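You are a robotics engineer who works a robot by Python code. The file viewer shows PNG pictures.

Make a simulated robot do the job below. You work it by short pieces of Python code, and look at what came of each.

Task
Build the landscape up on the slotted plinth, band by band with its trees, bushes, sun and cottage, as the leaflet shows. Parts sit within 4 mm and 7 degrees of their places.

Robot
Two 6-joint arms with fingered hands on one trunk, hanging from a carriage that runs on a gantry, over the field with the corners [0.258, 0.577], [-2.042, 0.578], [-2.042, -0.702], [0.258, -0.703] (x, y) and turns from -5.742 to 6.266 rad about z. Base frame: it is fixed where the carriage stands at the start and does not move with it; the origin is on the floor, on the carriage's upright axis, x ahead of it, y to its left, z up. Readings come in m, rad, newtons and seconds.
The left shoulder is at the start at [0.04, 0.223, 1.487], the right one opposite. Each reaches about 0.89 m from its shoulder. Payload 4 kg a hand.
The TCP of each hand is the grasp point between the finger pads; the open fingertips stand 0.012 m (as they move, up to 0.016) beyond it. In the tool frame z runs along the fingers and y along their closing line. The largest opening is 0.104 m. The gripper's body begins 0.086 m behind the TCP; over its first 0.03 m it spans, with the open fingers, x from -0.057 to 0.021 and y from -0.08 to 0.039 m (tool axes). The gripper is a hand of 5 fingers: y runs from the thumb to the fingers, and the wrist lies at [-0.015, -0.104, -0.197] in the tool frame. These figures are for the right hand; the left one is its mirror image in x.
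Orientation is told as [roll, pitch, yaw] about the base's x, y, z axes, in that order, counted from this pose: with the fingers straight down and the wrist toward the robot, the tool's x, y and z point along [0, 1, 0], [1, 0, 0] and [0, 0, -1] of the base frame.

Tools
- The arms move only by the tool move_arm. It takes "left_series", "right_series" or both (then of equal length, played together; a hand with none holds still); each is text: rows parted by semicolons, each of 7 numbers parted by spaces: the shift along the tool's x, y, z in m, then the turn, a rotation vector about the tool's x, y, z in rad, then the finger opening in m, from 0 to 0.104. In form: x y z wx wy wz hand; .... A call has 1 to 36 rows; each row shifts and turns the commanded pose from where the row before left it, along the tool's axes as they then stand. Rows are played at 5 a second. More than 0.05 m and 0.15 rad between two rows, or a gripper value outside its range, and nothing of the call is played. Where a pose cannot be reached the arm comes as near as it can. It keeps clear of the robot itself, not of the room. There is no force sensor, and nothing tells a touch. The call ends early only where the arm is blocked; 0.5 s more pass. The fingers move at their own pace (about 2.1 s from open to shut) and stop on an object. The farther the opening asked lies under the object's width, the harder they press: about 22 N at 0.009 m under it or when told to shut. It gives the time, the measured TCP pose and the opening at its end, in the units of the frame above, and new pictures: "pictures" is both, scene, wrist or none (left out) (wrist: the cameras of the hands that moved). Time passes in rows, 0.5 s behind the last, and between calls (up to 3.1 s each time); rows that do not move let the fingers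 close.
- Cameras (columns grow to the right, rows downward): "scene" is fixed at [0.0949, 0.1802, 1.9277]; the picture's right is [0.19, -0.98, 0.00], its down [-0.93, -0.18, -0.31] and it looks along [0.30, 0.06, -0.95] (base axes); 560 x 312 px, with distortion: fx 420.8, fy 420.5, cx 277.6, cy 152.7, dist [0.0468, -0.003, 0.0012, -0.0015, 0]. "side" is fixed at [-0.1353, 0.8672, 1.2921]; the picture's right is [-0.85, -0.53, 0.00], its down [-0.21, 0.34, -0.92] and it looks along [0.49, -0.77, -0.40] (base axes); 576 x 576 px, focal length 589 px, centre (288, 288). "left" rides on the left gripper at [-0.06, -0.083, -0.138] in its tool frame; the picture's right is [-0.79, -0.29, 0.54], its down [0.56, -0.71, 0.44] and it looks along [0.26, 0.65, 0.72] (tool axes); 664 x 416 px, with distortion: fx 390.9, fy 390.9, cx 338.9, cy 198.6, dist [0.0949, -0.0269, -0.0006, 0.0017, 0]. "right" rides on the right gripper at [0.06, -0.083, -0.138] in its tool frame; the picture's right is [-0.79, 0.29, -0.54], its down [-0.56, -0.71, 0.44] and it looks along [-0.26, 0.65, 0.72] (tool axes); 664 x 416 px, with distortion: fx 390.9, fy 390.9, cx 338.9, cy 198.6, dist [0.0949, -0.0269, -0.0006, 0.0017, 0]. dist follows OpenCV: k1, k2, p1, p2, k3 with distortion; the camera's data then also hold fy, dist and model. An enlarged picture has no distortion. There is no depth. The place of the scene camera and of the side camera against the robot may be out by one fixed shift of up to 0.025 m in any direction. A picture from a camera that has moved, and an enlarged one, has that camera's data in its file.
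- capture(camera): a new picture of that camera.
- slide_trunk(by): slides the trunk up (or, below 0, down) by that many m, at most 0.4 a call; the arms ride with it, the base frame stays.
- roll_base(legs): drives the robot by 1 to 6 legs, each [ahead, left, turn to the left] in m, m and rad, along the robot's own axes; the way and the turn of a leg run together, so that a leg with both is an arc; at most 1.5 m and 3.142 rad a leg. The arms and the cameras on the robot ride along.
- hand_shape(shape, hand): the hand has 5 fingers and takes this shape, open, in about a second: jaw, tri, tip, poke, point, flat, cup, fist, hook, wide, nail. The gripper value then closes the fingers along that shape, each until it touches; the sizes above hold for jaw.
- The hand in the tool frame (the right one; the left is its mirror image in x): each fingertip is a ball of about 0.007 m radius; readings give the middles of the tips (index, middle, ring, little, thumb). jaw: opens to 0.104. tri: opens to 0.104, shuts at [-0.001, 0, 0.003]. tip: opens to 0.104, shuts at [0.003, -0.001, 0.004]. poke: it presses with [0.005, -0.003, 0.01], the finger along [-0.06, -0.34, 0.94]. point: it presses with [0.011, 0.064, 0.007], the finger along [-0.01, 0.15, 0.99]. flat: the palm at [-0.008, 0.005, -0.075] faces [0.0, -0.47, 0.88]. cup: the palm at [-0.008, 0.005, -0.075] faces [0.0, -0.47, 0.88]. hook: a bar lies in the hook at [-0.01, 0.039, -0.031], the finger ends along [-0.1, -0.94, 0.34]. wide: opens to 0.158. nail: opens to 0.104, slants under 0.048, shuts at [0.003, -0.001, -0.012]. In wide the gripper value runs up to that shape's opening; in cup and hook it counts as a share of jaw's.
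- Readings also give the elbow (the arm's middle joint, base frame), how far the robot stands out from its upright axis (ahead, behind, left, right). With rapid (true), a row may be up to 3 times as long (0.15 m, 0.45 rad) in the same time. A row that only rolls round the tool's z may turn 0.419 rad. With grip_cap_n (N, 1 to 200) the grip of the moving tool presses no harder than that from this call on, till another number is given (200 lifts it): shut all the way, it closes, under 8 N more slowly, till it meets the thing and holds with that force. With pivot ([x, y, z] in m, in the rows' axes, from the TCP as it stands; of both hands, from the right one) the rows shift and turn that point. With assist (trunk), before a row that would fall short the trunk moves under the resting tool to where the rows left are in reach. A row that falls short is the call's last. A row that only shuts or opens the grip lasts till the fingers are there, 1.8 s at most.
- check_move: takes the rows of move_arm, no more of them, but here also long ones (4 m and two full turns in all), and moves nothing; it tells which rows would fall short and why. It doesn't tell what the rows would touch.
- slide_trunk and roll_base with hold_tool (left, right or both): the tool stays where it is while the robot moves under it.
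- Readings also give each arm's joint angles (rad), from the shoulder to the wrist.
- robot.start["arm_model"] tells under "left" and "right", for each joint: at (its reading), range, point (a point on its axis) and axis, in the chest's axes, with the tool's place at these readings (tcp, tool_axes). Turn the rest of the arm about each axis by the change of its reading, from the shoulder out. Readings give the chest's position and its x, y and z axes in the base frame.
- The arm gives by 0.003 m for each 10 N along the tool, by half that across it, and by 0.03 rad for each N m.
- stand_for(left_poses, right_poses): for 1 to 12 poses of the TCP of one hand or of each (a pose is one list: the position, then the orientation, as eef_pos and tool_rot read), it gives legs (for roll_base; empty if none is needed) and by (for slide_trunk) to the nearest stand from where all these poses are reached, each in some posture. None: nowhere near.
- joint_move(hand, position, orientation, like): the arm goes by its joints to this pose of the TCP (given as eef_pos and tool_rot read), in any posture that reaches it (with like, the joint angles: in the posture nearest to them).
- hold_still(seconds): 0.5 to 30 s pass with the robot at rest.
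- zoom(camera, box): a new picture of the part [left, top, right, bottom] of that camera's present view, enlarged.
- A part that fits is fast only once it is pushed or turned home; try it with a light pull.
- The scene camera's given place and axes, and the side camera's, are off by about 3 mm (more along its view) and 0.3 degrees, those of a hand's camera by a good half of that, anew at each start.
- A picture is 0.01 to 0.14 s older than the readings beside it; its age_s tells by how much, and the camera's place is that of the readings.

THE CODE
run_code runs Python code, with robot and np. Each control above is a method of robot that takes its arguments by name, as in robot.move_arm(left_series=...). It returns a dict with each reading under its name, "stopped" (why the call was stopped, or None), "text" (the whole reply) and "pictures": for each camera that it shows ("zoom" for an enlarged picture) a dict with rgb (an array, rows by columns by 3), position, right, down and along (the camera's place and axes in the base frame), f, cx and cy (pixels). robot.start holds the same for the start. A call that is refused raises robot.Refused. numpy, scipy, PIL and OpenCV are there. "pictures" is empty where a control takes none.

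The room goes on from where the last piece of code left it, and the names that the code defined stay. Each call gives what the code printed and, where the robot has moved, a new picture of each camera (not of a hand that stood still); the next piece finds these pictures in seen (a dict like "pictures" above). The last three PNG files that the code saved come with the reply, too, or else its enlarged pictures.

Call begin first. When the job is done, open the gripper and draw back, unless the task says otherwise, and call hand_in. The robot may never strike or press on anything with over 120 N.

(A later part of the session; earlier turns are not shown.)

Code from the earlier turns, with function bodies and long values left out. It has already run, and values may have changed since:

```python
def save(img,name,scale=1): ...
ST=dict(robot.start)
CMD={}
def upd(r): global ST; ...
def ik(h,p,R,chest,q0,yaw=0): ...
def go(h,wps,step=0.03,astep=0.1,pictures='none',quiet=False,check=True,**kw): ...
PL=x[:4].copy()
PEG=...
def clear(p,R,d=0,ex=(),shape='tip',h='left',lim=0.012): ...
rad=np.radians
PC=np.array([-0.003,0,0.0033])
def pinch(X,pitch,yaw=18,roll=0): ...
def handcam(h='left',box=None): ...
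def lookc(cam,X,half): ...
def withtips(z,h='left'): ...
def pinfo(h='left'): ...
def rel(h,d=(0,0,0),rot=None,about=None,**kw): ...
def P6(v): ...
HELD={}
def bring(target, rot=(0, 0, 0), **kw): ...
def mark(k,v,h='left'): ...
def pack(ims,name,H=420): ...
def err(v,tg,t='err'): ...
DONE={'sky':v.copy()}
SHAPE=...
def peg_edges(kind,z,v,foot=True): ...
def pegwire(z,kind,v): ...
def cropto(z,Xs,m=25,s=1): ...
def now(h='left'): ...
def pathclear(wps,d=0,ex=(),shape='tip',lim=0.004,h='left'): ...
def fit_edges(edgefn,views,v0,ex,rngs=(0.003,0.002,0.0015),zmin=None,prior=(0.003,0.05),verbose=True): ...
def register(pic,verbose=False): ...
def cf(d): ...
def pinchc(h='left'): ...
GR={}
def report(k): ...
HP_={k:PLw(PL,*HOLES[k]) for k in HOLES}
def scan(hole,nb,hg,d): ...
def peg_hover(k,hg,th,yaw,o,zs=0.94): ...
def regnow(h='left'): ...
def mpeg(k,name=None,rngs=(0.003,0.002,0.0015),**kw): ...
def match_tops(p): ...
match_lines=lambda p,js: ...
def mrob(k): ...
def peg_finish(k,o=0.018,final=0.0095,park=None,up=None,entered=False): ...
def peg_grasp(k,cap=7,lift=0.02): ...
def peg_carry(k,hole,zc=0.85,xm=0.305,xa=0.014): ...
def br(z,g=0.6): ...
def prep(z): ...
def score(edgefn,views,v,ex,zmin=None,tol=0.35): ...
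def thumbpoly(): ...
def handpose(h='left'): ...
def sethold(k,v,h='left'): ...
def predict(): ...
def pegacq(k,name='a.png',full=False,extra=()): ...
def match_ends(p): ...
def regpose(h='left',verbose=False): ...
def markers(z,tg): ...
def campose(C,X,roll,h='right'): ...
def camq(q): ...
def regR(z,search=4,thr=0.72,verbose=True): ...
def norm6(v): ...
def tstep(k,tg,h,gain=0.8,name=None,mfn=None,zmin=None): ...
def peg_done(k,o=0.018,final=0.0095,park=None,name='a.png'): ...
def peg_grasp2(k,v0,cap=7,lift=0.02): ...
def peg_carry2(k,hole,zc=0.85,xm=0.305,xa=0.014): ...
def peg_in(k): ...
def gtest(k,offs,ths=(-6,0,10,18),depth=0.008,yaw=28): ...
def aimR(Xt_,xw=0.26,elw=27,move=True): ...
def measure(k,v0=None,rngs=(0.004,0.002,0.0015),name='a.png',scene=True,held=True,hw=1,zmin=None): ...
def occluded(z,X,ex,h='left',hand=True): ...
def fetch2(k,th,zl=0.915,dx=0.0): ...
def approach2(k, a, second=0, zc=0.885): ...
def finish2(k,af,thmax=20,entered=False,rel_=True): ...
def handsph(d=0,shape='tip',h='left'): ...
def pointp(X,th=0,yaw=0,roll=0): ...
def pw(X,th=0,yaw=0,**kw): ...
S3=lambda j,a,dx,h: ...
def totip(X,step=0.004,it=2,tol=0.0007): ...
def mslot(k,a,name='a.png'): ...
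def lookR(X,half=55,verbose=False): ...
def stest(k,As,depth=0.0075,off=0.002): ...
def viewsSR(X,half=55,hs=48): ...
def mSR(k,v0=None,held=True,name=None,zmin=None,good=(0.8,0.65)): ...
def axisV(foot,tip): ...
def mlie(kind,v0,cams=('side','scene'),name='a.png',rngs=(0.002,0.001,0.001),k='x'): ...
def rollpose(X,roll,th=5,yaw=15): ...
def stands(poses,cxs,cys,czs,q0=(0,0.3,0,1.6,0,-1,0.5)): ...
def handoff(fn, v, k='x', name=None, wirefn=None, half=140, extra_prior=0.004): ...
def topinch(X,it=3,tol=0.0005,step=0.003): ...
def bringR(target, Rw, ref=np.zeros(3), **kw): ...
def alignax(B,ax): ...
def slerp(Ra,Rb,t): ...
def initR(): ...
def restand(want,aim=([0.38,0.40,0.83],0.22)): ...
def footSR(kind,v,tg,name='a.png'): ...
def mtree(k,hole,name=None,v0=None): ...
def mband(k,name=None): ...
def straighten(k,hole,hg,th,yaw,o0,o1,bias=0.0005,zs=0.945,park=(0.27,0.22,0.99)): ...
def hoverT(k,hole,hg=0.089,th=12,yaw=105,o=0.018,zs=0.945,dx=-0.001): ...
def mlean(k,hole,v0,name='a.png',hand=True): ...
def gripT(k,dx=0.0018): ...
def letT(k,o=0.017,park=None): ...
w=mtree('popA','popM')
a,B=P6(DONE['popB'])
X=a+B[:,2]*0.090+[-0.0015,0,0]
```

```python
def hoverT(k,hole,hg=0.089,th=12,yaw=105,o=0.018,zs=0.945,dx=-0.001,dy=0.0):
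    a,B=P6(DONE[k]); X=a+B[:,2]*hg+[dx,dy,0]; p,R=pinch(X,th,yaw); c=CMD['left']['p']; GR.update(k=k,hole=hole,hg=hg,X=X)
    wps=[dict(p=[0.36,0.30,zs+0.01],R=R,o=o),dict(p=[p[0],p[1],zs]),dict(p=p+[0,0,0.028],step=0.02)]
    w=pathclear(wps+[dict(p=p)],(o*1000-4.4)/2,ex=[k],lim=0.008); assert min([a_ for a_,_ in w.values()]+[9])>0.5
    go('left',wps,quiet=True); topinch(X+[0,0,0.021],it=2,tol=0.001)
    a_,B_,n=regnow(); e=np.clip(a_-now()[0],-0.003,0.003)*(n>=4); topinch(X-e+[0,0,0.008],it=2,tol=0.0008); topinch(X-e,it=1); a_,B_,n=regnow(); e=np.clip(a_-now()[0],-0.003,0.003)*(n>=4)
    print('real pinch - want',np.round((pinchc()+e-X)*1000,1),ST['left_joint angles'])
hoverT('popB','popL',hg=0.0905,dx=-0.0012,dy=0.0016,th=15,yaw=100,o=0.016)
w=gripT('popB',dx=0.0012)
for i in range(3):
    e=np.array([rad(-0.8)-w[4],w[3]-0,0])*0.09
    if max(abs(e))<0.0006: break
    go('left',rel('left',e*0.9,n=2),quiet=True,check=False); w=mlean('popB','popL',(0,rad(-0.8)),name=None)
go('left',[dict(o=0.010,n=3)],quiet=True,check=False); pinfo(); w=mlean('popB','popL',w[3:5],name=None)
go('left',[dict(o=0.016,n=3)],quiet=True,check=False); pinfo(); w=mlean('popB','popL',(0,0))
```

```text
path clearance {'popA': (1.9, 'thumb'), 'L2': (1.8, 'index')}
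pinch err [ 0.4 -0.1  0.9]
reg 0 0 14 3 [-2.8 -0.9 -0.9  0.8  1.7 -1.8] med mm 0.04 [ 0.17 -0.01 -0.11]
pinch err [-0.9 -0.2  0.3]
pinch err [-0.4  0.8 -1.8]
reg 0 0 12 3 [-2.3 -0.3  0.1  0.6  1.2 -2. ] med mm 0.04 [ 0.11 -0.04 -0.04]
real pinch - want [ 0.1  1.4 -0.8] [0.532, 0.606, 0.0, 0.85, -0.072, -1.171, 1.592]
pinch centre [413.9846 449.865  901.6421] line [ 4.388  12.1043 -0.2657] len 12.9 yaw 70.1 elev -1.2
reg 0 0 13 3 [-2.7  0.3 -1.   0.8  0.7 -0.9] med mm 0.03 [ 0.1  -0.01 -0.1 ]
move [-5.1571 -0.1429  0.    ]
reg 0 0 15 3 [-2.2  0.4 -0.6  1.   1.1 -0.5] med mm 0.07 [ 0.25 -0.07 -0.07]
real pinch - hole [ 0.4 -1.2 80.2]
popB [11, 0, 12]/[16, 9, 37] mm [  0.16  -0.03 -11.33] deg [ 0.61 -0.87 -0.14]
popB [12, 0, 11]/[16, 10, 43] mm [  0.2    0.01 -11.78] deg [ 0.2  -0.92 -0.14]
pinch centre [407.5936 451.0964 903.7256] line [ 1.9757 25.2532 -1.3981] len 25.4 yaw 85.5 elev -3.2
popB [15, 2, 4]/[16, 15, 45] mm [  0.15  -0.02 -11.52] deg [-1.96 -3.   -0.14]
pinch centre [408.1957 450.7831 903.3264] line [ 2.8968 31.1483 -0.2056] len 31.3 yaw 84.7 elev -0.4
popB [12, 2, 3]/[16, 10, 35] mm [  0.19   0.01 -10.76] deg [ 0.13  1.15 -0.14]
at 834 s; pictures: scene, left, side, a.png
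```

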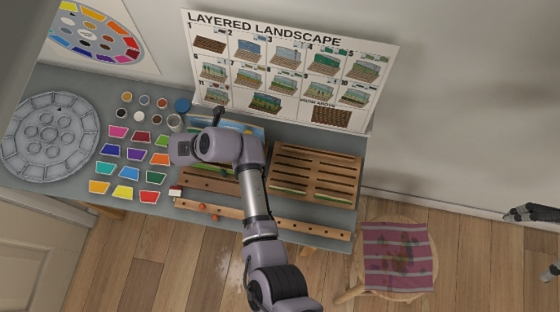

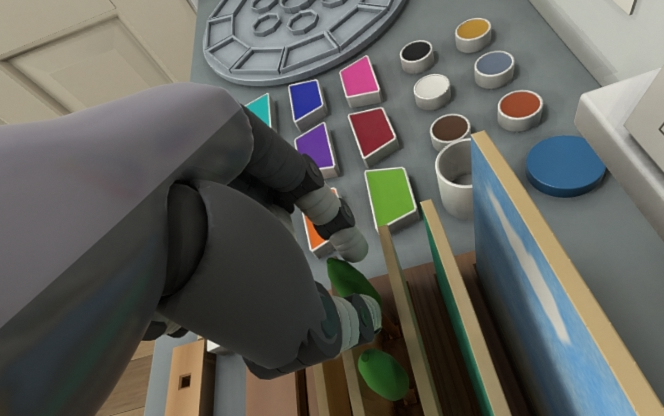

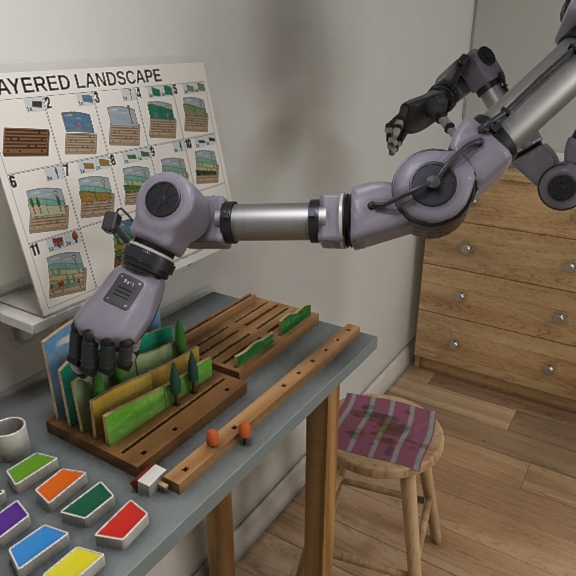

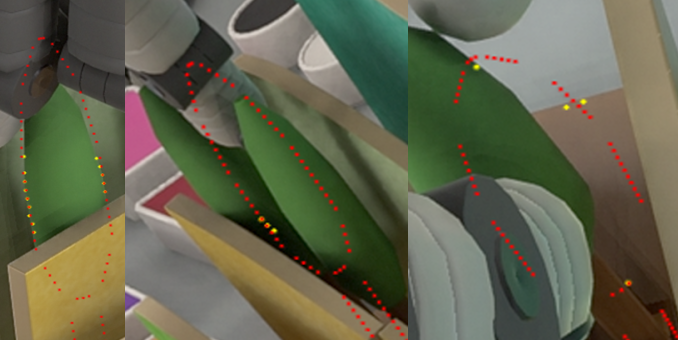

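```python
w=letT('popB',o=0.0195); w=mtree('popA','popM')
```

```text
popB [33, 1, 6]/[33, 9, 40] mm [  0.23  -0.05 -13.02] deg [-3.21 -3.1  -0.14]
popA [41, 54, 39]/[41, 61, 40] mm [  0.19   0.02 -10.7 ] deg [-0.05 -0.08 -0.14]
at 838 s; pictures: scene, left, side, b.png
```

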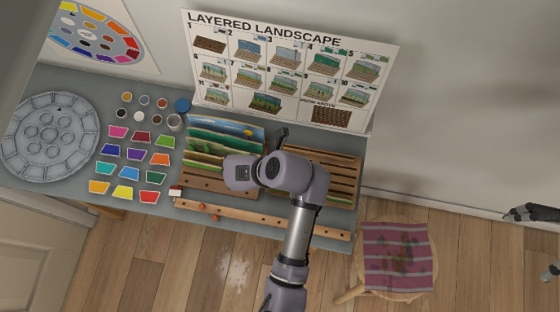

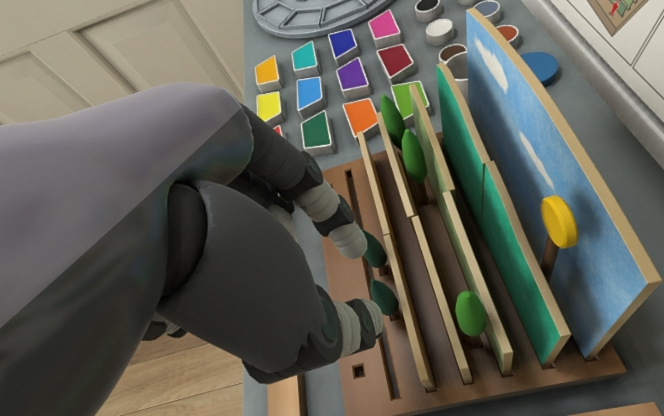

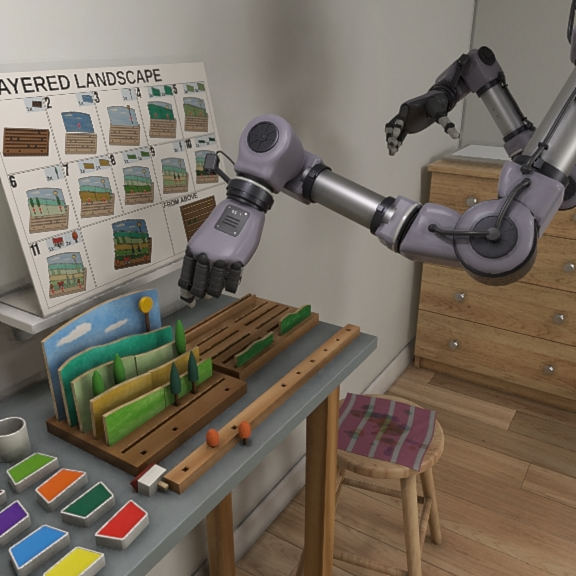

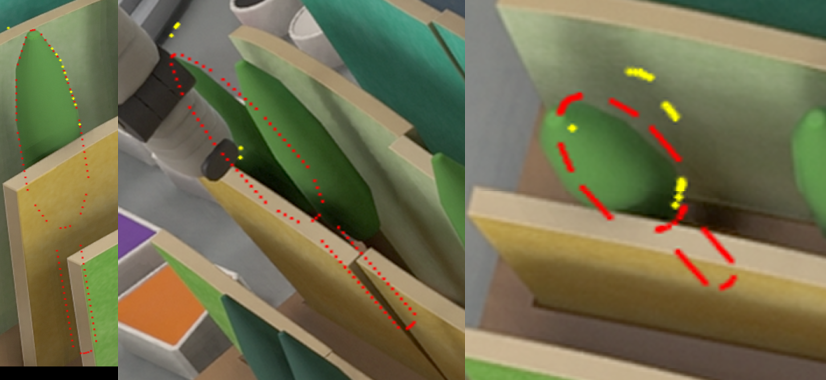

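```python
def mtree(k,hole,name=None,hand=False):
    tg=HP_[hole]; kind=PEG[k][3]; Hh=SHAPE[kind][-1][0]/1000; mid=tg+[0,0,Hh*0.55]
    V=[prep(lookc('side',mid,48)),prep(lookR(mid)),prep(lookc('scene',mid,47))]; fn=lambda z,v:peg_edges(kind,z,v); best=None
    if hand: V.append(prep(register(lookc('left',mid,90))))
    for rx,ry in [(0,0)]+[(s1*a_,s2*a_) for a_ in (3,4.6) for s1 in (-1,1) for s2 in (-1,1)]+[(0,3.5),(0,-3.5),(3.5,0),(-3.5,0)]:
        w=fit_edges(fn,V,np.r_[tg+[0.0002,0,-0.0108],rad(rx),rad(ry),0],[k],(0.002,0.0012,0.001),prior=(np.array([0.0003,0.0003,0.001]),0.08),zmin=PL[2]+0.002,verbose=False); g,t=score(fn,V,w,[k],PL[2]+0.002)
        if best is None or sum(g)>sum(best[1]): best=(w,g,t)
        if sum(g)>0.85*sum(t): break
    w=norm6(best[0]) if kind!='sun' else best[0]; DONE[k]=w; err(w,tg,'%s %s/%s'%(k,best[1],best[2])); p,R=P6(w); fit_edges(fn,V,w,[k],(0.001,),zmin=PL[2]+0.002,verbose=False)
    if name: pack([cropto(pegwire(br(z_,0.7),kind,w),[p,p+R@[0,0,Hh]],40,2) for z_ in V],name,340)
    return w
w=mtree('popB','popL',name='a.png',hand=True); mband('R3')
```

```text
popB [35, 5, 43, 44]/[35, 6, 45, 45] mm [  0.34  -0.13 -10.75] deg [-4.4  -4.74 -0.14]
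R3 free (inl 0.99 [26, 24, 31]) mm [  0.17   0.57 -10.87] deg [-0.03 -2.99  0.04]
at 838 s; pictures: a.png
```

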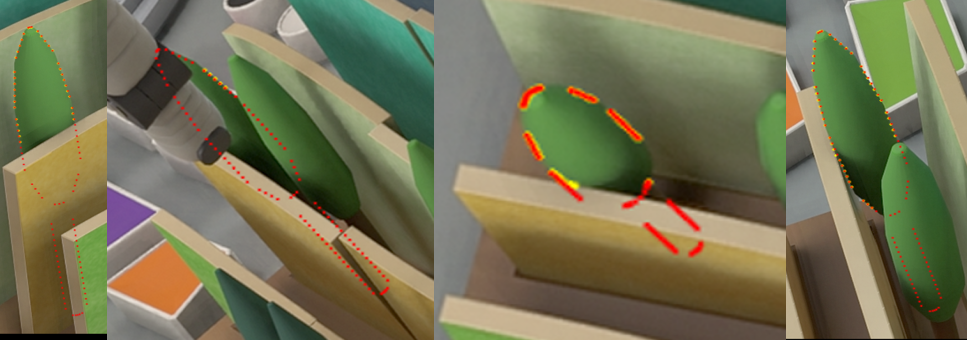

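```python
print(PC); PCP=np.array([-0.0029,-0.0012,0.0032])
k='popB'; a,B=P6(DONE[k]); hgp=0.083; X=a+B[:,2]*hgp; R=B@pinch([0,0,0],6,103)[1]; p=X-R@PCP; o=0.021; GR.update(k=k,hole='popL',hg=hgp,X=X)
wps=[dict(p=[0.37,0.36,0.95],R=R,o=o),dict(p=p+B[:,2]*0.045),dict(p=p+B[:,2]*0.028,step=0.01)]
w=pathclear(wps+[dict(p=p)],8.3,ex=[k],lim=0.01)
go('left',wps,quiet=True)
def centre(k,v,Xl,up=0.0,tool=PCP,gain=1.0,kind=None):
    kind=kind or PEG[k][3]; d,z,w=handoff(lambda z,v:peg_edges(kind,z,v),v,k=k,half=110); a,B=P6(w); p,R=now(); e=a+B@Xl+B[:,2]*up-(p+R@tool); print('   off',np.round(e*1000,1),'tool',np.round(e@R*1000,1))
    if gain: go('left',rel('left',e*gain,n=2,step=0.004),quiet=True,check=False)
    return e,z,w
e,z,w=centre(k,DONE[k],np.array([0,0,hgp]),up=0.024)
e,z,w=centre(k,DONE[k],np.array([0,0,hgp]),up=0.008)
e,z,w=centre(k,DONE[k],np.array([0,0,hgp]),up=0.0)
e,z,w=centre(k,DONE[k],np.array([0,0,hgp]),gain=0); print(ST['left_fingertips'])
pack([withtips(lookc('side',X,48)),withtips(pegwire(z,'pop',w))],'a.png',380)
```

```text
[-0.003   0.      0.0033]
path clearance {'R3': (6.1, 'index'), 'popA': (8.1, 'thumb')}
hand offset mm [ 4.04 -0.01  0.98] (51, 53)
   off [ 3.6 -0.1 -4.1] tool [-2.7 -0.4  4.7]
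hand offset mm [ 2.35 -0.09  1.76] (45, 46)
   off [  0.7  -2.6 -14.8] tool [ 2.4 -0.9 14.9]
hand offset mm [2.51 0.32 0.78] (49, 49)
   off [ 0.2  0.3 -8.1] tool [1.  1.2 8. ]
hand offset mm [ 2.74 -0.12  1.2 ] (34, 34)
   off [-0.  -0.5  0.3] tool [ 0.1 -0.5 -0.2]
[[-0.0071, 0.0161, 0.0041], [0.01, -0.0042, -0.0469], [0.0263, -0.0067, -0.0553], [0.042, -0.0106, -0.0612], [0.0006, -0.0197, 0.0028]]
at 843 s; pictures: scene, left, side, a.png
```

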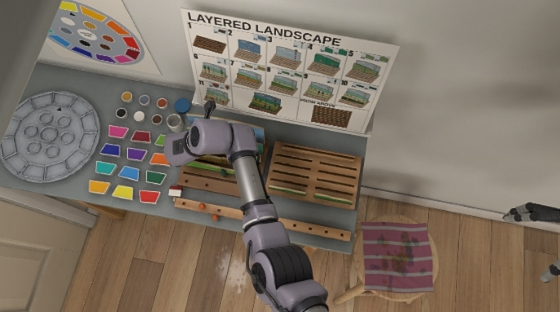

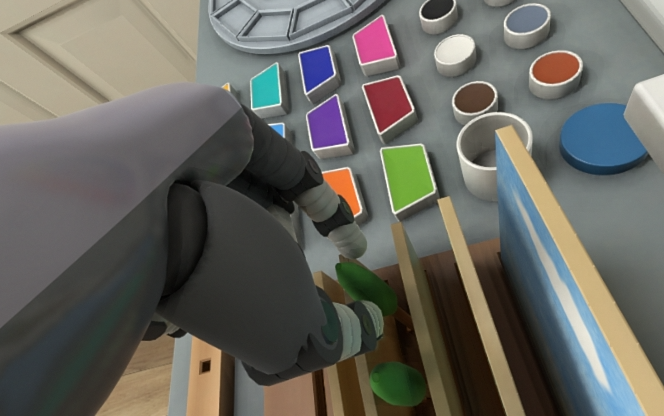

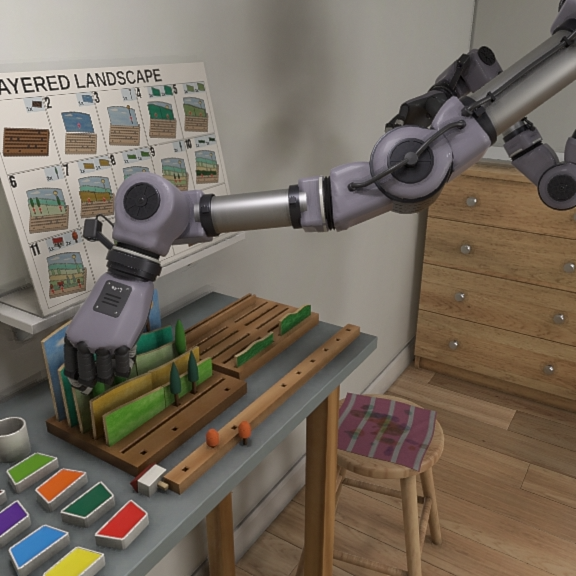

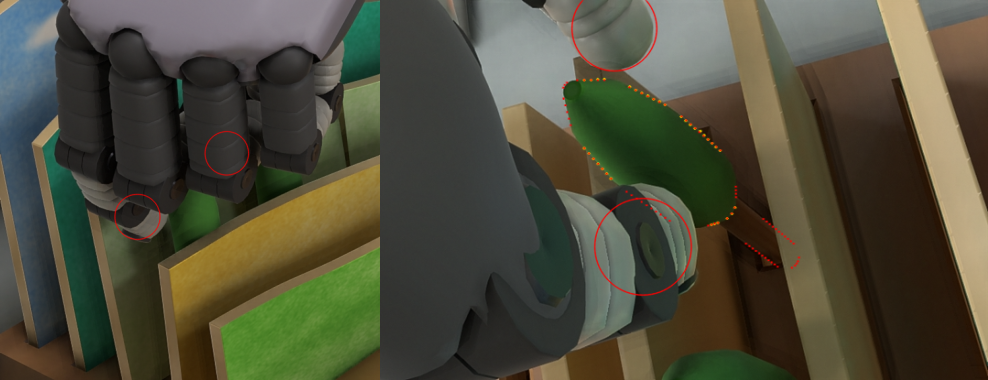

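```python
HELD['k']=k; go('left',[dict(o=0.0,n=3)],grip_cap_n=4,quiet=True); pinfo(); print(ST['left_fingertips'])
w=mlean(k,'popL',DONE[k][3:5],name='b.png'); mark(k,w)
assert ST['left_opening']>0.004
go('left',[bring(w[:3]+[0,0,0.0005],(0,rad(-0.3),0),n=6),dict(n=1)],quiet=True); pinfo()
w=mlean(k,'popL',(0,0)); mark(k,w)
```

```text
pinch centre [402.8039 455.9434 894.5988] line [ 2.1324 23.1566 -4.4692] len 23.7 yaw 84.7 elev -10.9
[[-0.0062, 0.0094, 0.0059], [0.0099, -0.0043, -0.0536], [0.0254, -0.0068, -0.0619], [0.0424, -0.0095, -0.0668], [0.0005, -0.0131, 0.0028]]
popB [3, 2, 41]/[6, 9, 46] mm [  0.08  -0.16 -10.42] deg [-3.76 -5.11 -0.14]
pinch centre [408.94   451.083  895.6689] line [ 1.835  23.2044 -2.7676] len 23.4 yaw 85.5 elev -6.8
popB [13, 10, 26]/[13, 12, 26] mm [ 0.16 -0.06 -9.61] deg [-0.44 -0.91 -0.14]
at 846 s; pictures: scene, left, side, b.png, a.png
```

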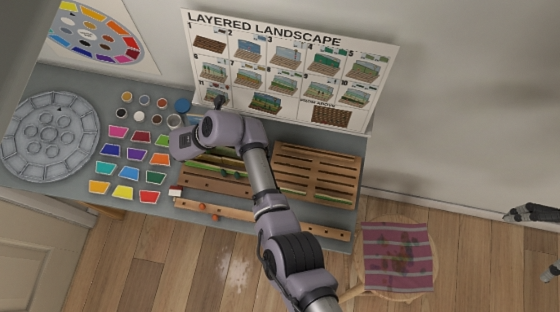

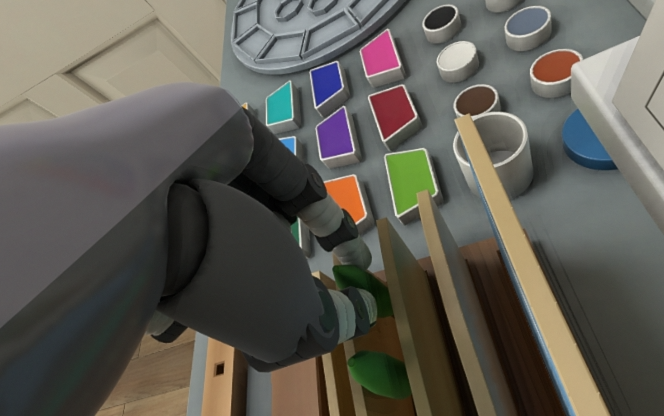

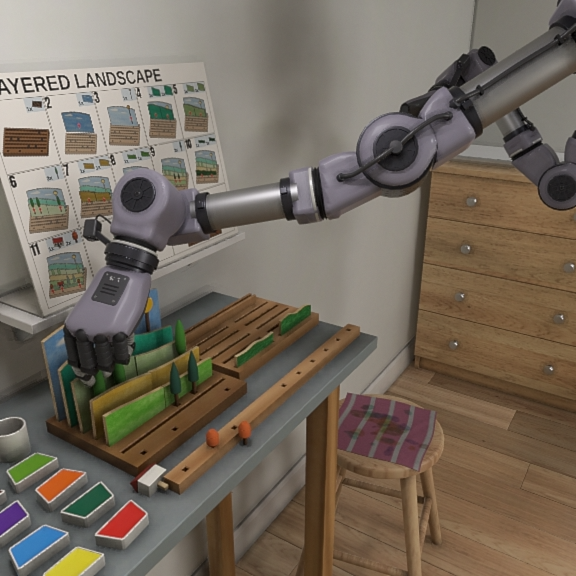

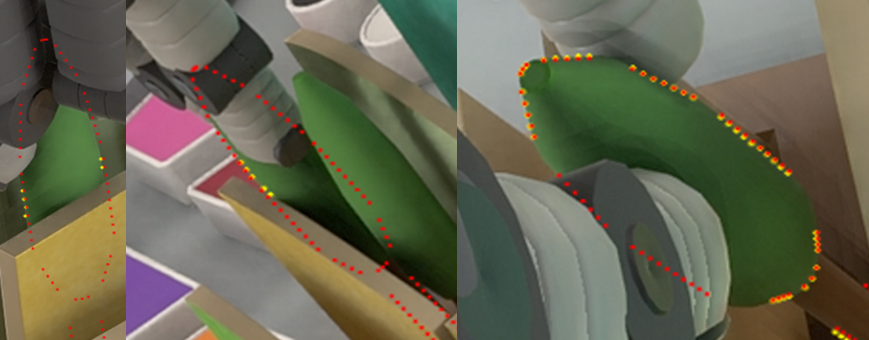

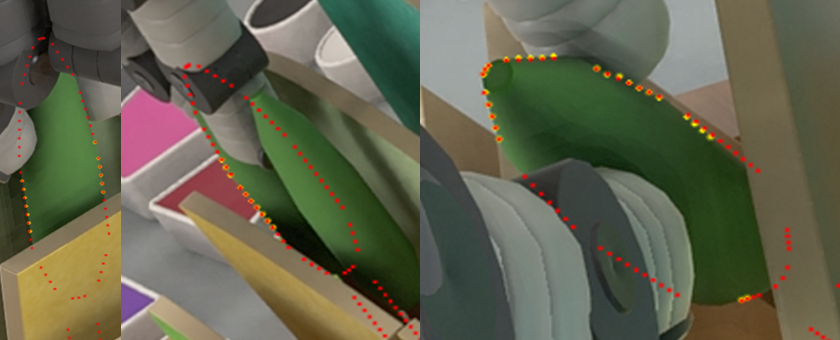

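```python
go('left',rel('left',(0.0007,-0.0003,-0.0005),n=2),quiet=True,check=False); w=mlean(k,'popL',(0,0),name=None)
go('left',[dict(o=0.0175,n=4)],quiet=True,check=False); pinfo(); print(ST['left_fingertips']); print(cf(clear(*now(),6.5,ex=[k])))
w=mlean(k,'popL',(0,0))
```

```text
popB [12, 10, 25]/[12, 11, 25] mm [ 0.18 -0.04 -9.92] deg [-0.56 -0.89 -0.14]
pinch centre [409.4128 451.8619 895.8927] line [-0.3358 32.2127 -1.0987] len 32.2 yaw 90.6 elev -2.0
[[-0.0071, 0.0147, 0.0037], [0.0101, -0.0041, -0.0467], [0.0259, -0.0073, -0.0564], [0.0422, -0.0103, -0.0626], [-0.0003, -0.0168, 0.003]]
{'L2': (1.2, 'thumb'), 'popA': (3.3, 'thumb')}
popB [13, 0, 13]/[13, 13, 26] mm [ 0.17 -0.05 -9.78] deg [-1.18  1.61 -0.14]
at 849 s; pictures: scene, left, side, a.png
```

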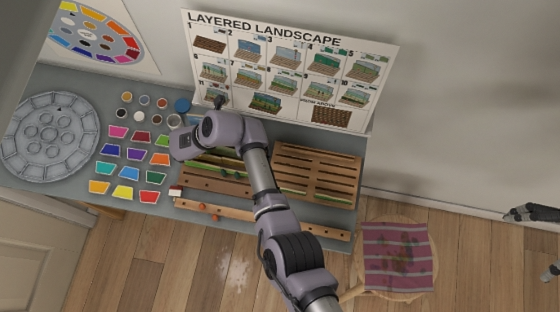

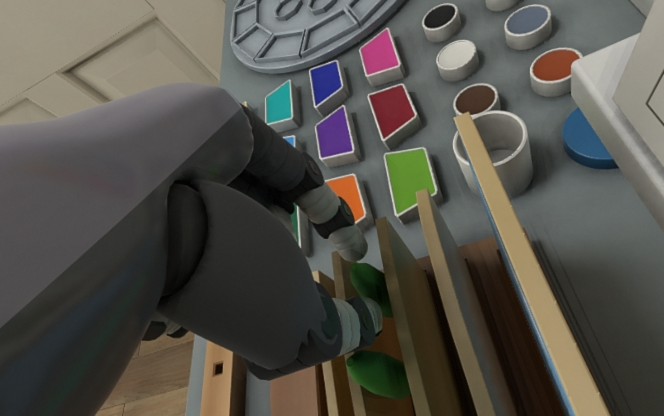

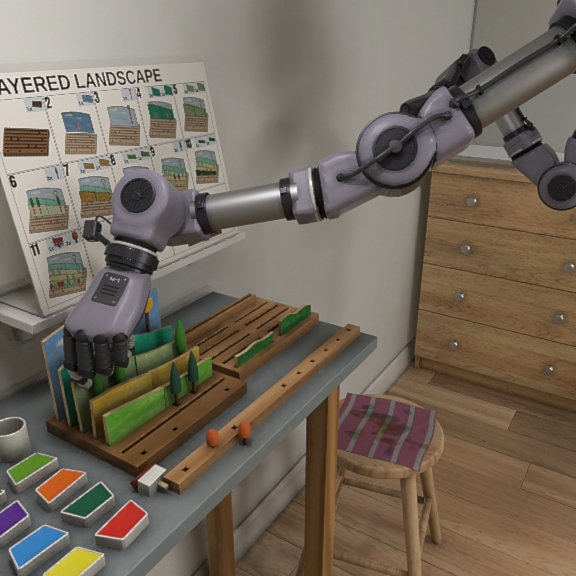

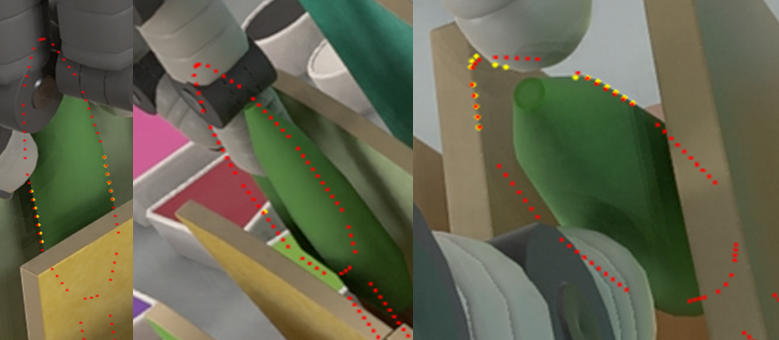

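```python
c=CMD['left']['p'].copy(); HELD['k']=None
go('left',[dict(p=c+[0,0,0.028],step=0.004),dict(p=[c[0]-0.01,c[1],0.945],step=0.015),dict(p=[0.36,0.30,0.97],R=pinch([0,0,0],12,103)[1])],quiet=True)
w=mtree('popB','popL',name='a.png',hand=True); w=mtree('popA','popM'); mband('R3'); mband('L2')
a,B=P6(DONE['popB'])
for hg_ in (0.086,0.088,0.090):
  for yw in (97,101,105):
    R=B@pinch([0,0,0],10,yw)[1]; print(hg_,yw,cf(clear(a+B[:,2]*hg_-R@PCP,R,6,ex=['popB'],lim=0.006)))
```

```text
popB [42, 30, 41, 29]/[42, 32, 61, 40] mm [  0.05  -0.34 -10.73] deg [ 0.09  3.53 -0.14]
popA [42, 49, 38]/[42, 72, 42] mm [  0.2    0.   -10.73] deg [-0.05 -0.07 -0.14]
R3 free (inl 0.95 [26, 23, 36]) mm [  0.17   0.56 -10.85] deg [-0.04 -3.01  0.04]
L2 free (inl 0.78 [25, 24, 9]) mm [ -0.1    0.6  -10.02] deg [-0.02  2.63 -0.01]
0.086 97 {'L2': (-1.7, 'index'), 'popA': (2.2, 'thumb')}
0.086 101 {'L2': (-0.6, 'thumb'), 'popA': (2.9, 'thumb')}
0.086 105 {'L2': (-1.6, 'thumb'), 'popA': (3.8, 'thumb')}
0.088 97 {'L2': (-1.1, 'index'), 'popA': (3.2, 'thumb')}
0.088 101 {'L2': (-0.3, 'thumb'), 'popA': (3.8, 'thumb')}
0.088 105 {'L2': (-1.1, 'thumb'), 'popA': (4.6, 'thumb')}
0.09 97 {'L2': (-0.1, 'index'), 'popA': (3.9, 'thumb')}
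0.09 101 {'L2': (0.5, 'thumb'), 'popA': (4.5, 'thumb')}
0.09 105 {'L2': (-0.2, 'thumb'), 'popA': (5.3, 'thumb')}
at 852 s; pictures: scene, left, side, a.png
```

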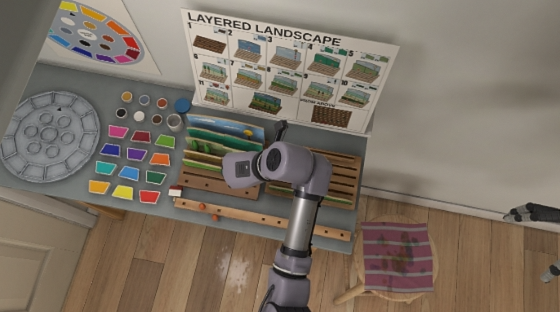

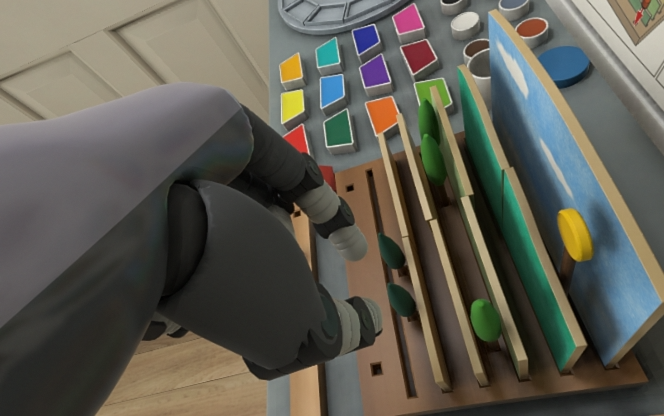

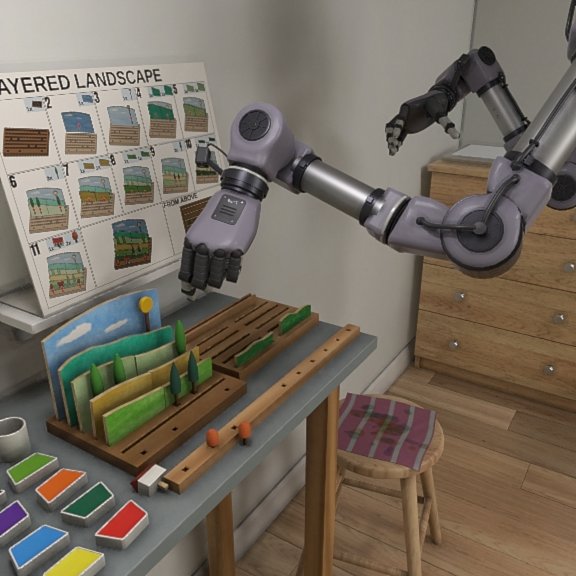

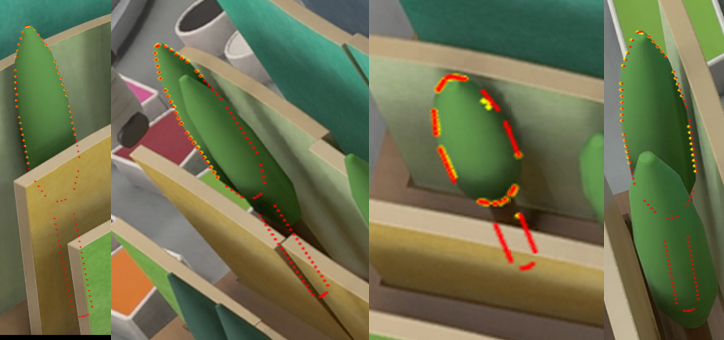

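```python
k='popB'; a,B=P6(DONE[k]); hgp=0.093; X=a+B[:,2]*hgp; R=pinch([0,0,0],10,16)[1]; o=0.012
PCO=np.array([-0.0032,-0.0012,0.0033]); p=X-R@PCO
print(np.round(ik('left',p,R,np.array(ST['chest position']),ST['left_joint angles'])[0],2))
wps=[dict(p=[0.37,0.30,0.97],R=R,o=o),dict(p=[0.39,0.40,0.95]),dict(p=p+[0,0,0.035]),dict(p=p+[0,0,0.022],step=0.01)]
w=pathclear(wps+[dict(p=p),dict(p=p+[-0.007,0,0])],3.8,ex=[k],lim=0.01); assert min(a_ for a_,_ in w.values())>0.8
go('left',wps,quiet=True); T_=np.array(ST['left_fingertips']); PCO=(T_[0]+T_[4])/2; print(PCO); pinfo()
e,z,w=centre(k,DONE[k],np.array([0,0,hgp]),up=0.018,tool=PCO)
e,z,w=centre(k,DONE[k],np.array([0,0,hgp]),up=0.006,tool=PCO)
e,z,w=centre(k,DONE[k],np.array([0,0,hgp]),up=0.0,tool=PCO)
e,z,w=centre(k,DONE[k],np.array([0,0,hgp]),gain=0,tool=PCO)
pack([withtips(lookc('side',X,48)),withtips(pegwire(z,'pop',w))],'a.png',380)
```

```text
[ 0.36  0.86  0.    0.96  1.04 -0.72 -0.28]
path clearance {'R1': (4.4, 'index'), 'L2': (1.9, 'index')}
[-0.0037 -0.0003  0.0035]
pinch centre [413.6369 451.177  929.2159] line [26.9979  1.1127  3.8747] len 27.3 yaw 2.4 elev 8.2
hand offset mm [0.95 0.53 0.32] (48, 48)
   off [ 0.1 -1.2 -6. ] tool [-0.9 -1.2  6. ]
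hand offset mm [ 1.36  0.58 -0.1 ] (47, 49)
   off [  0.2  -0.5 -11.1] tool [-0.  -1.7 11. ]
hand offset mm [ 1.51  0.31 -0.02] (42, 44)
   off [-1.4 -0.3 -5.6] tool [ 0.4 -2.3  5.2]
hand offset mm [0.9  0.01 0.44] (40, 43)
   off [ 0.4  0.  -0.9] tool [-0.   0.2  0.9]
at 860 s; pictures: scene, left, side, a.png
```

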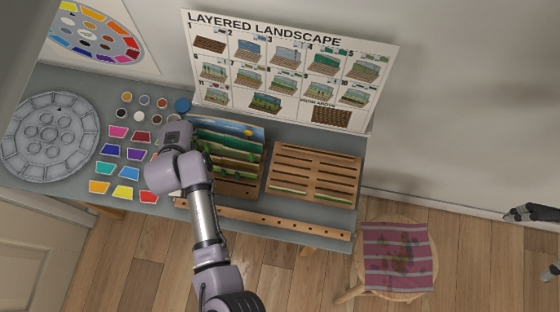

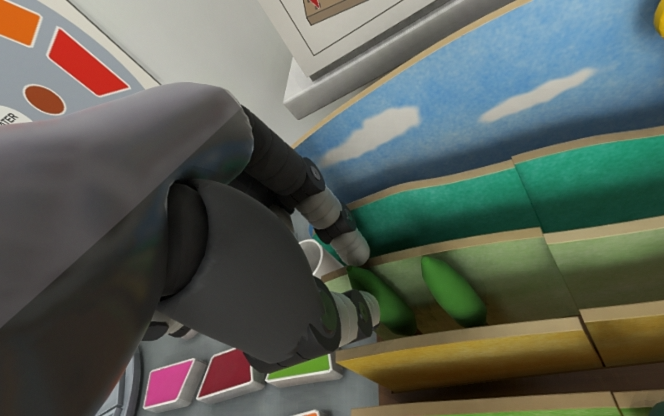

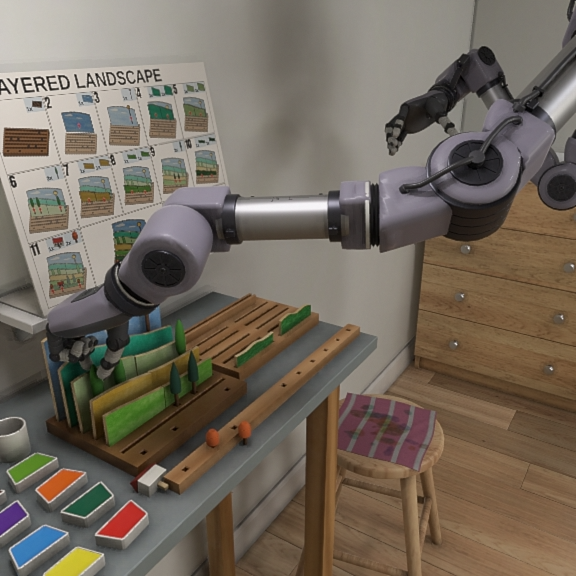

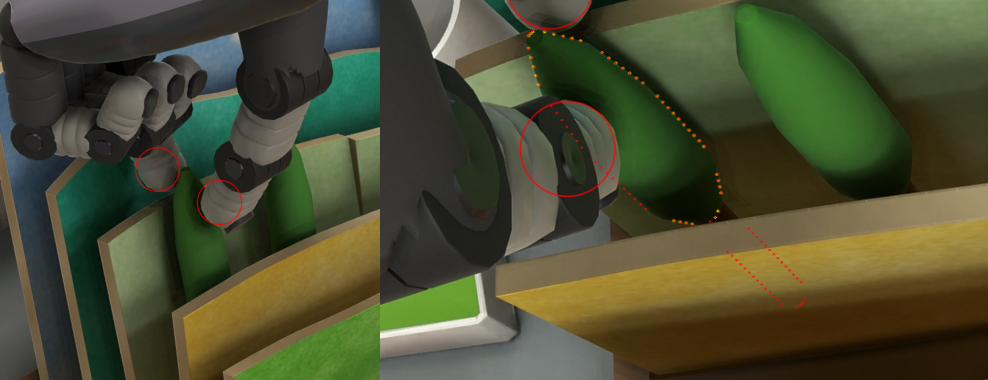

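```python
go('left',[rel('left',(0,0,-0.001),n=2),rel('left',(-0.0068,0.0004,-0.001),step=0.0007),dict(n=8)],quiet=True,check=False); pinfo()
w=mlean(k,'popL',(0,0))
```

```text
pinch centre [405.1601 449.6249 904.0493] line [26.9961  1.1161  3.8865] len 27.3 yaw 2.4 elev 8.2
popB [17, 3, 28]/[18, 12, 36] mm [  0.15  -0.   -10.35] deg [ 0.21 -1.23 -0.14]
at 864 s; pictures: scene, left, side, a.png
```

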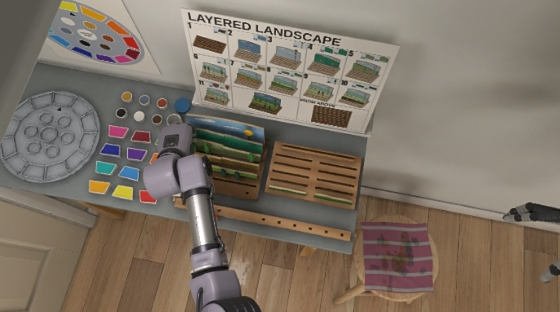

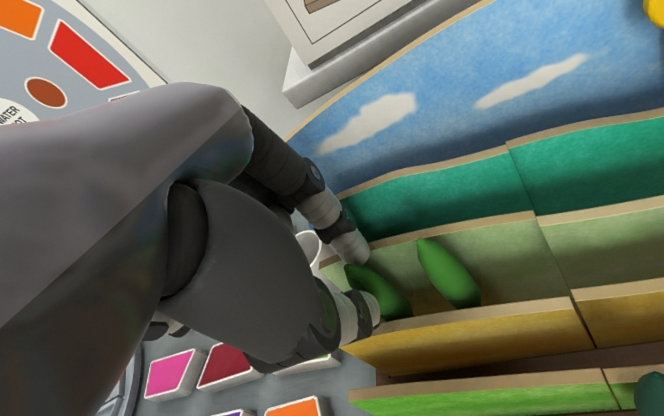

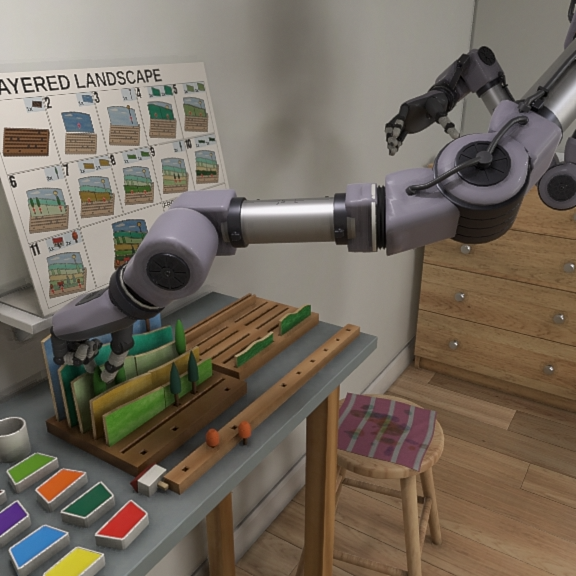

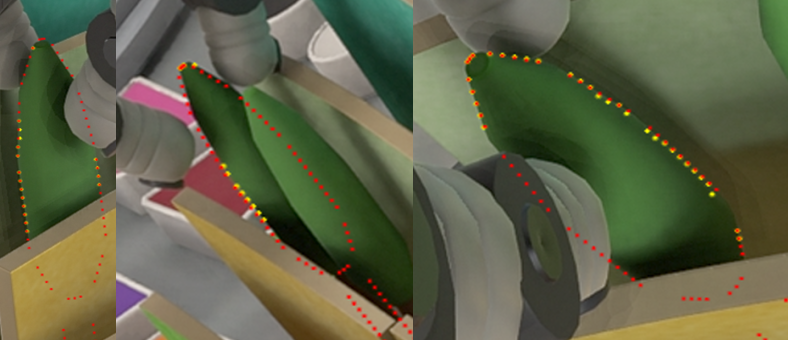

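```python
go('left',[rel('left',(0.0018,0.0004,0.0005),step=0.0004),dict(n=8)],quiet=True,check=False); pinfo()
w=mlean(k,'popL',(0,0),name=None)
if max(abs(np.degrees(w[3:5])))<0.6:
    c=CMD['left']['p'].copy(); go('left',[dict(p=c+[0,0,0.02],step=0.002),dict(p=c+[-0.01,0,0.04],step=0.01),dict(p=[0.37,0.33,0.96]),dict(p=[0.36,0.22,0.98],R=pinch([0,0,0],10,28)[1])],quiet=True); w=mtree(k,'popL',name='a.png')
else: save(np.zeros((8,8,3)),'c.png')
```

```text
pinch centre [406.5128 449.6641 904.4642] line [27.0004  1.1107  3.8583] len 27.3 yaw 2.4 elev 8.1
popB [19, 13, 30]/[19, 16, 38] mm [  0.23  -0.08 -10.88] deg [ 0.4   0.16 -0.14]
popB [42, 11, 42]/[42, 11, 60] mm [  0.18  -0.28 -10.91] deg [ 0.81  2.78 -0.14]
at 872 s; pictures: scene, left, side, a.png
```

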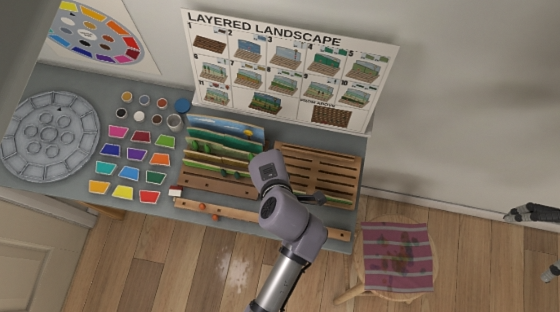

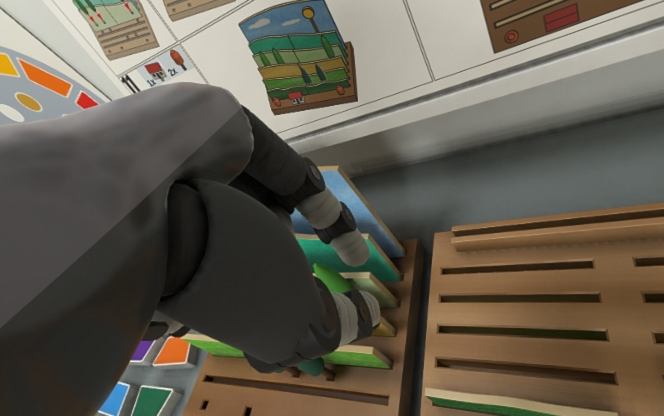

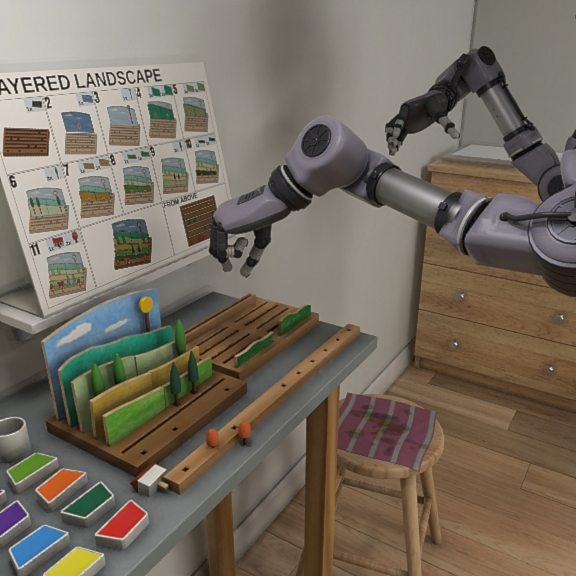

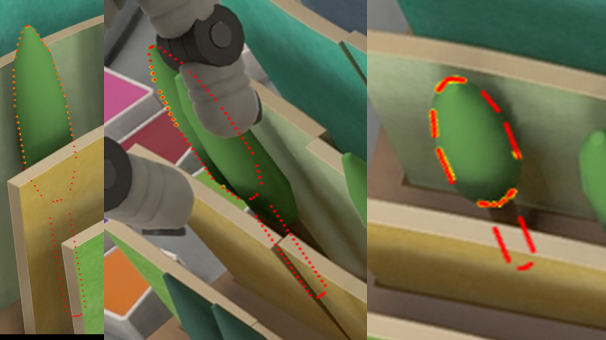

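```python
def quicklean(k,hole,v0=(0,0)):
    tg=HP_[hole]; kind=PEG[k][3]; V=[prep(register(handcam('left',[290,215,560,385])))]; fn=lambda z,v:peg_edges(kind,z,v); best=None
    for rx,ry in ((0,0),(-1.3,1.3),(1.3,1.3),(-1.3,-1.3),(1.3,-1.3),(0,2.5),(0,-2.5)):
        w=fit_edges(fn,V,np.r_[tg+[0.0002,0,-0.0108],v0[0]+rad(rx),v0[1]+rad(ry),0],[k],(0.0015,0.001,0.001),prior=(np.array([0.0001,0.0001,0.0002]),0.08),zmin=PL[2]+0.002,verbose=False); g,t=score(fn,V,w,[k],PL[2]+0.002)
        if best is None or g[0]>best[1][0]: best=(w,g,t)
        if g[0]>0.9*t[0]: break
    w=norm6(best[0]); print('t %.1f lean'%ST['time'],np.round(np.degrees(w[3:5]),2),best[1],best[2]); return w
k='popB'; a,B=P6(DONE[k]); hgp=0.093; X=a+B[:,2]*hgp; R=pinch([0,0,0],6,16)[1]; p=X-R@PCO
go('left',[dict(p=[0.37,0.30,0.97],R=R,o=0.012),dict(p=[0.39,0.40,0.95]),dict(p=p+[0,0,0.035]),dict(p=p+[0,0,0.022],step=0.01)],quiet=True)
w=mtree(k,'popL',hand=True)
for up in (0.018,0.006,0.0): e,z,w=centre(k,DONE[k],np.array([0,0,hgp]),up=up,tool=PCO)
a_,B_,n=regnow(); real=pinchc()+a_-now()[0]; d=HP_['popL']+[0.0002,0,0.0815]-real; print(d*1000)
go('left',[rel('left',d,step=0.0005)],quiet=True,check=False); a_,B_,n=regnow(); print('real',np.round((pinchc()+a_-now()[0]-HP_['popL'])*1000,1))
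for i in range(6):
    w=quicklean(k,'popL'); upd(robot.hold_still(seconds=0.6))
save(handcam('left',[290,215,560,385]),'a.png')
```

```text
popB [38, 15, 0, 46]/[38, 32, 16, 49] mm [ -0.05   0.06 -10.69] deg [ 0.85  2.72 -0.14]
hand offset mm [ 0.78  0.7  -0.06] (47, 49)
   off [-0.2 -0.5 -4.3] tool [-0.3 -0.7  4.3]
hand offset mm [ 1.13  0.87 -0.83] (48, 49)
   off [ -0.4  -0.7 -11.8] tool [-0.2 -1.8 11.7]
hand offset mm [ 0.54 -0.61 -0.5 ] (45, 46)
   off [ 1.3 -0.3 -5.4] tool [-0.5  0.6  5.5]
reg 0 0 11 0 [-0.9 -0.3  1.1 -0.5  0.5  0.3] med mm 0.04 []
[-3.4372  2.2996 -1.2171]
reg 0 0 13 0 [-1.  -0.3  0.6 -0.3  0.5  0.4] med mm 0.07 []
real [ 0.2  1.  81.8]
t 878.9 lean [ 0.58 -0.03] [36] [39]
t 880.0 lean [ 0.01 -0.57] [34] [38]
t 881.0 lean [ 0.28 -0.37] [32] [37]
t 881.6 lean [ 0.42 -0.38] [32] [38]
t 882.2 lean [ 0.22 -0.43] [34] [37]
t 882.8 lean [ 0.32 -0.4 ] [34] [38]
at 884 s; pictures: scene, left, side, a.png
```

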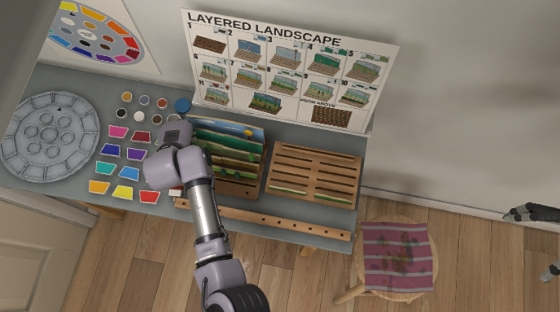

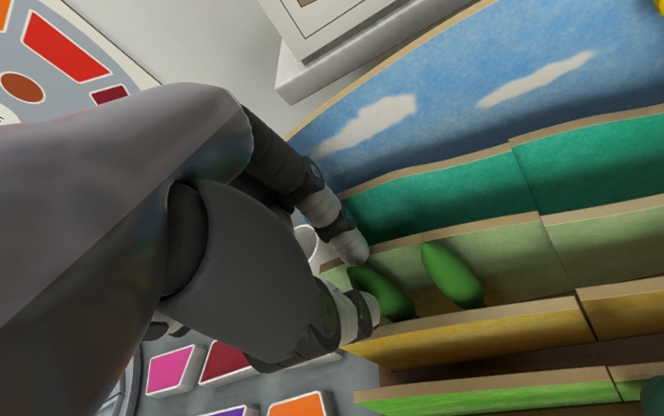

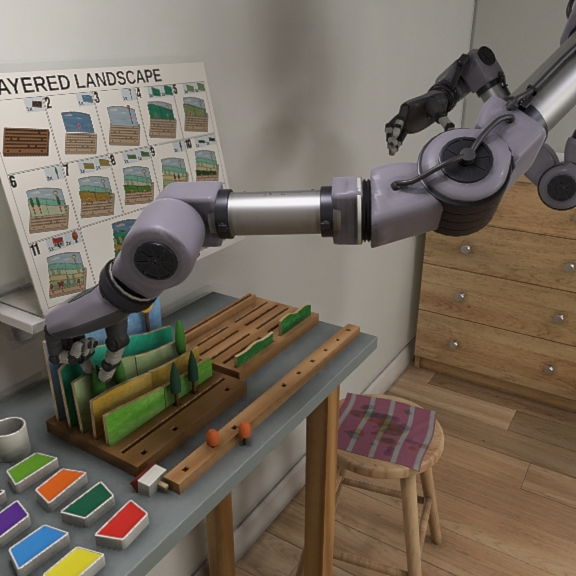

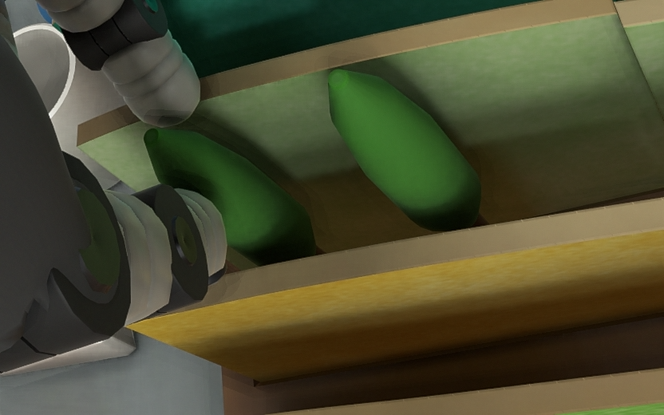

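```python
upd(robot.hold_still(seconds=2))
for dz in (0.003,0.005,0.008):
    go('left',[rel('left',(0,0,dz),step=0.0007),dict(n=4)],quiet=True,check=False); w=quicklean(k,'popL')
    if max(abs(np.degrees(w[3:5])))>1.5: break
else:
    c=CMD['left']['p'].copy(); go('left',[dict(p=c+[0,0,0.02],step=0.004),dict(p=[0.37,0.33,0.96]),dict(p=[0.36,0.22,0.98],R=pinch([0,0,0],10,28)[1])],quiet=True); w=mtree(k,'popL',name='a.png')
```

```text
t 887.4 lean [-0.1  -0.42] [35] [38]
t 889.9 lean [ 0.3  -0.42] [36] [38]
t 893.2 lean [ 0.27 -0.43] [38] [43]
popB [40, 11, 44]/[40, 11, 58] mm [  0.26  -0.19 -10.67] deg [ 0.2  -0.26 -0.14]
at 896 s; pictures: scene, left, side, a.png
```

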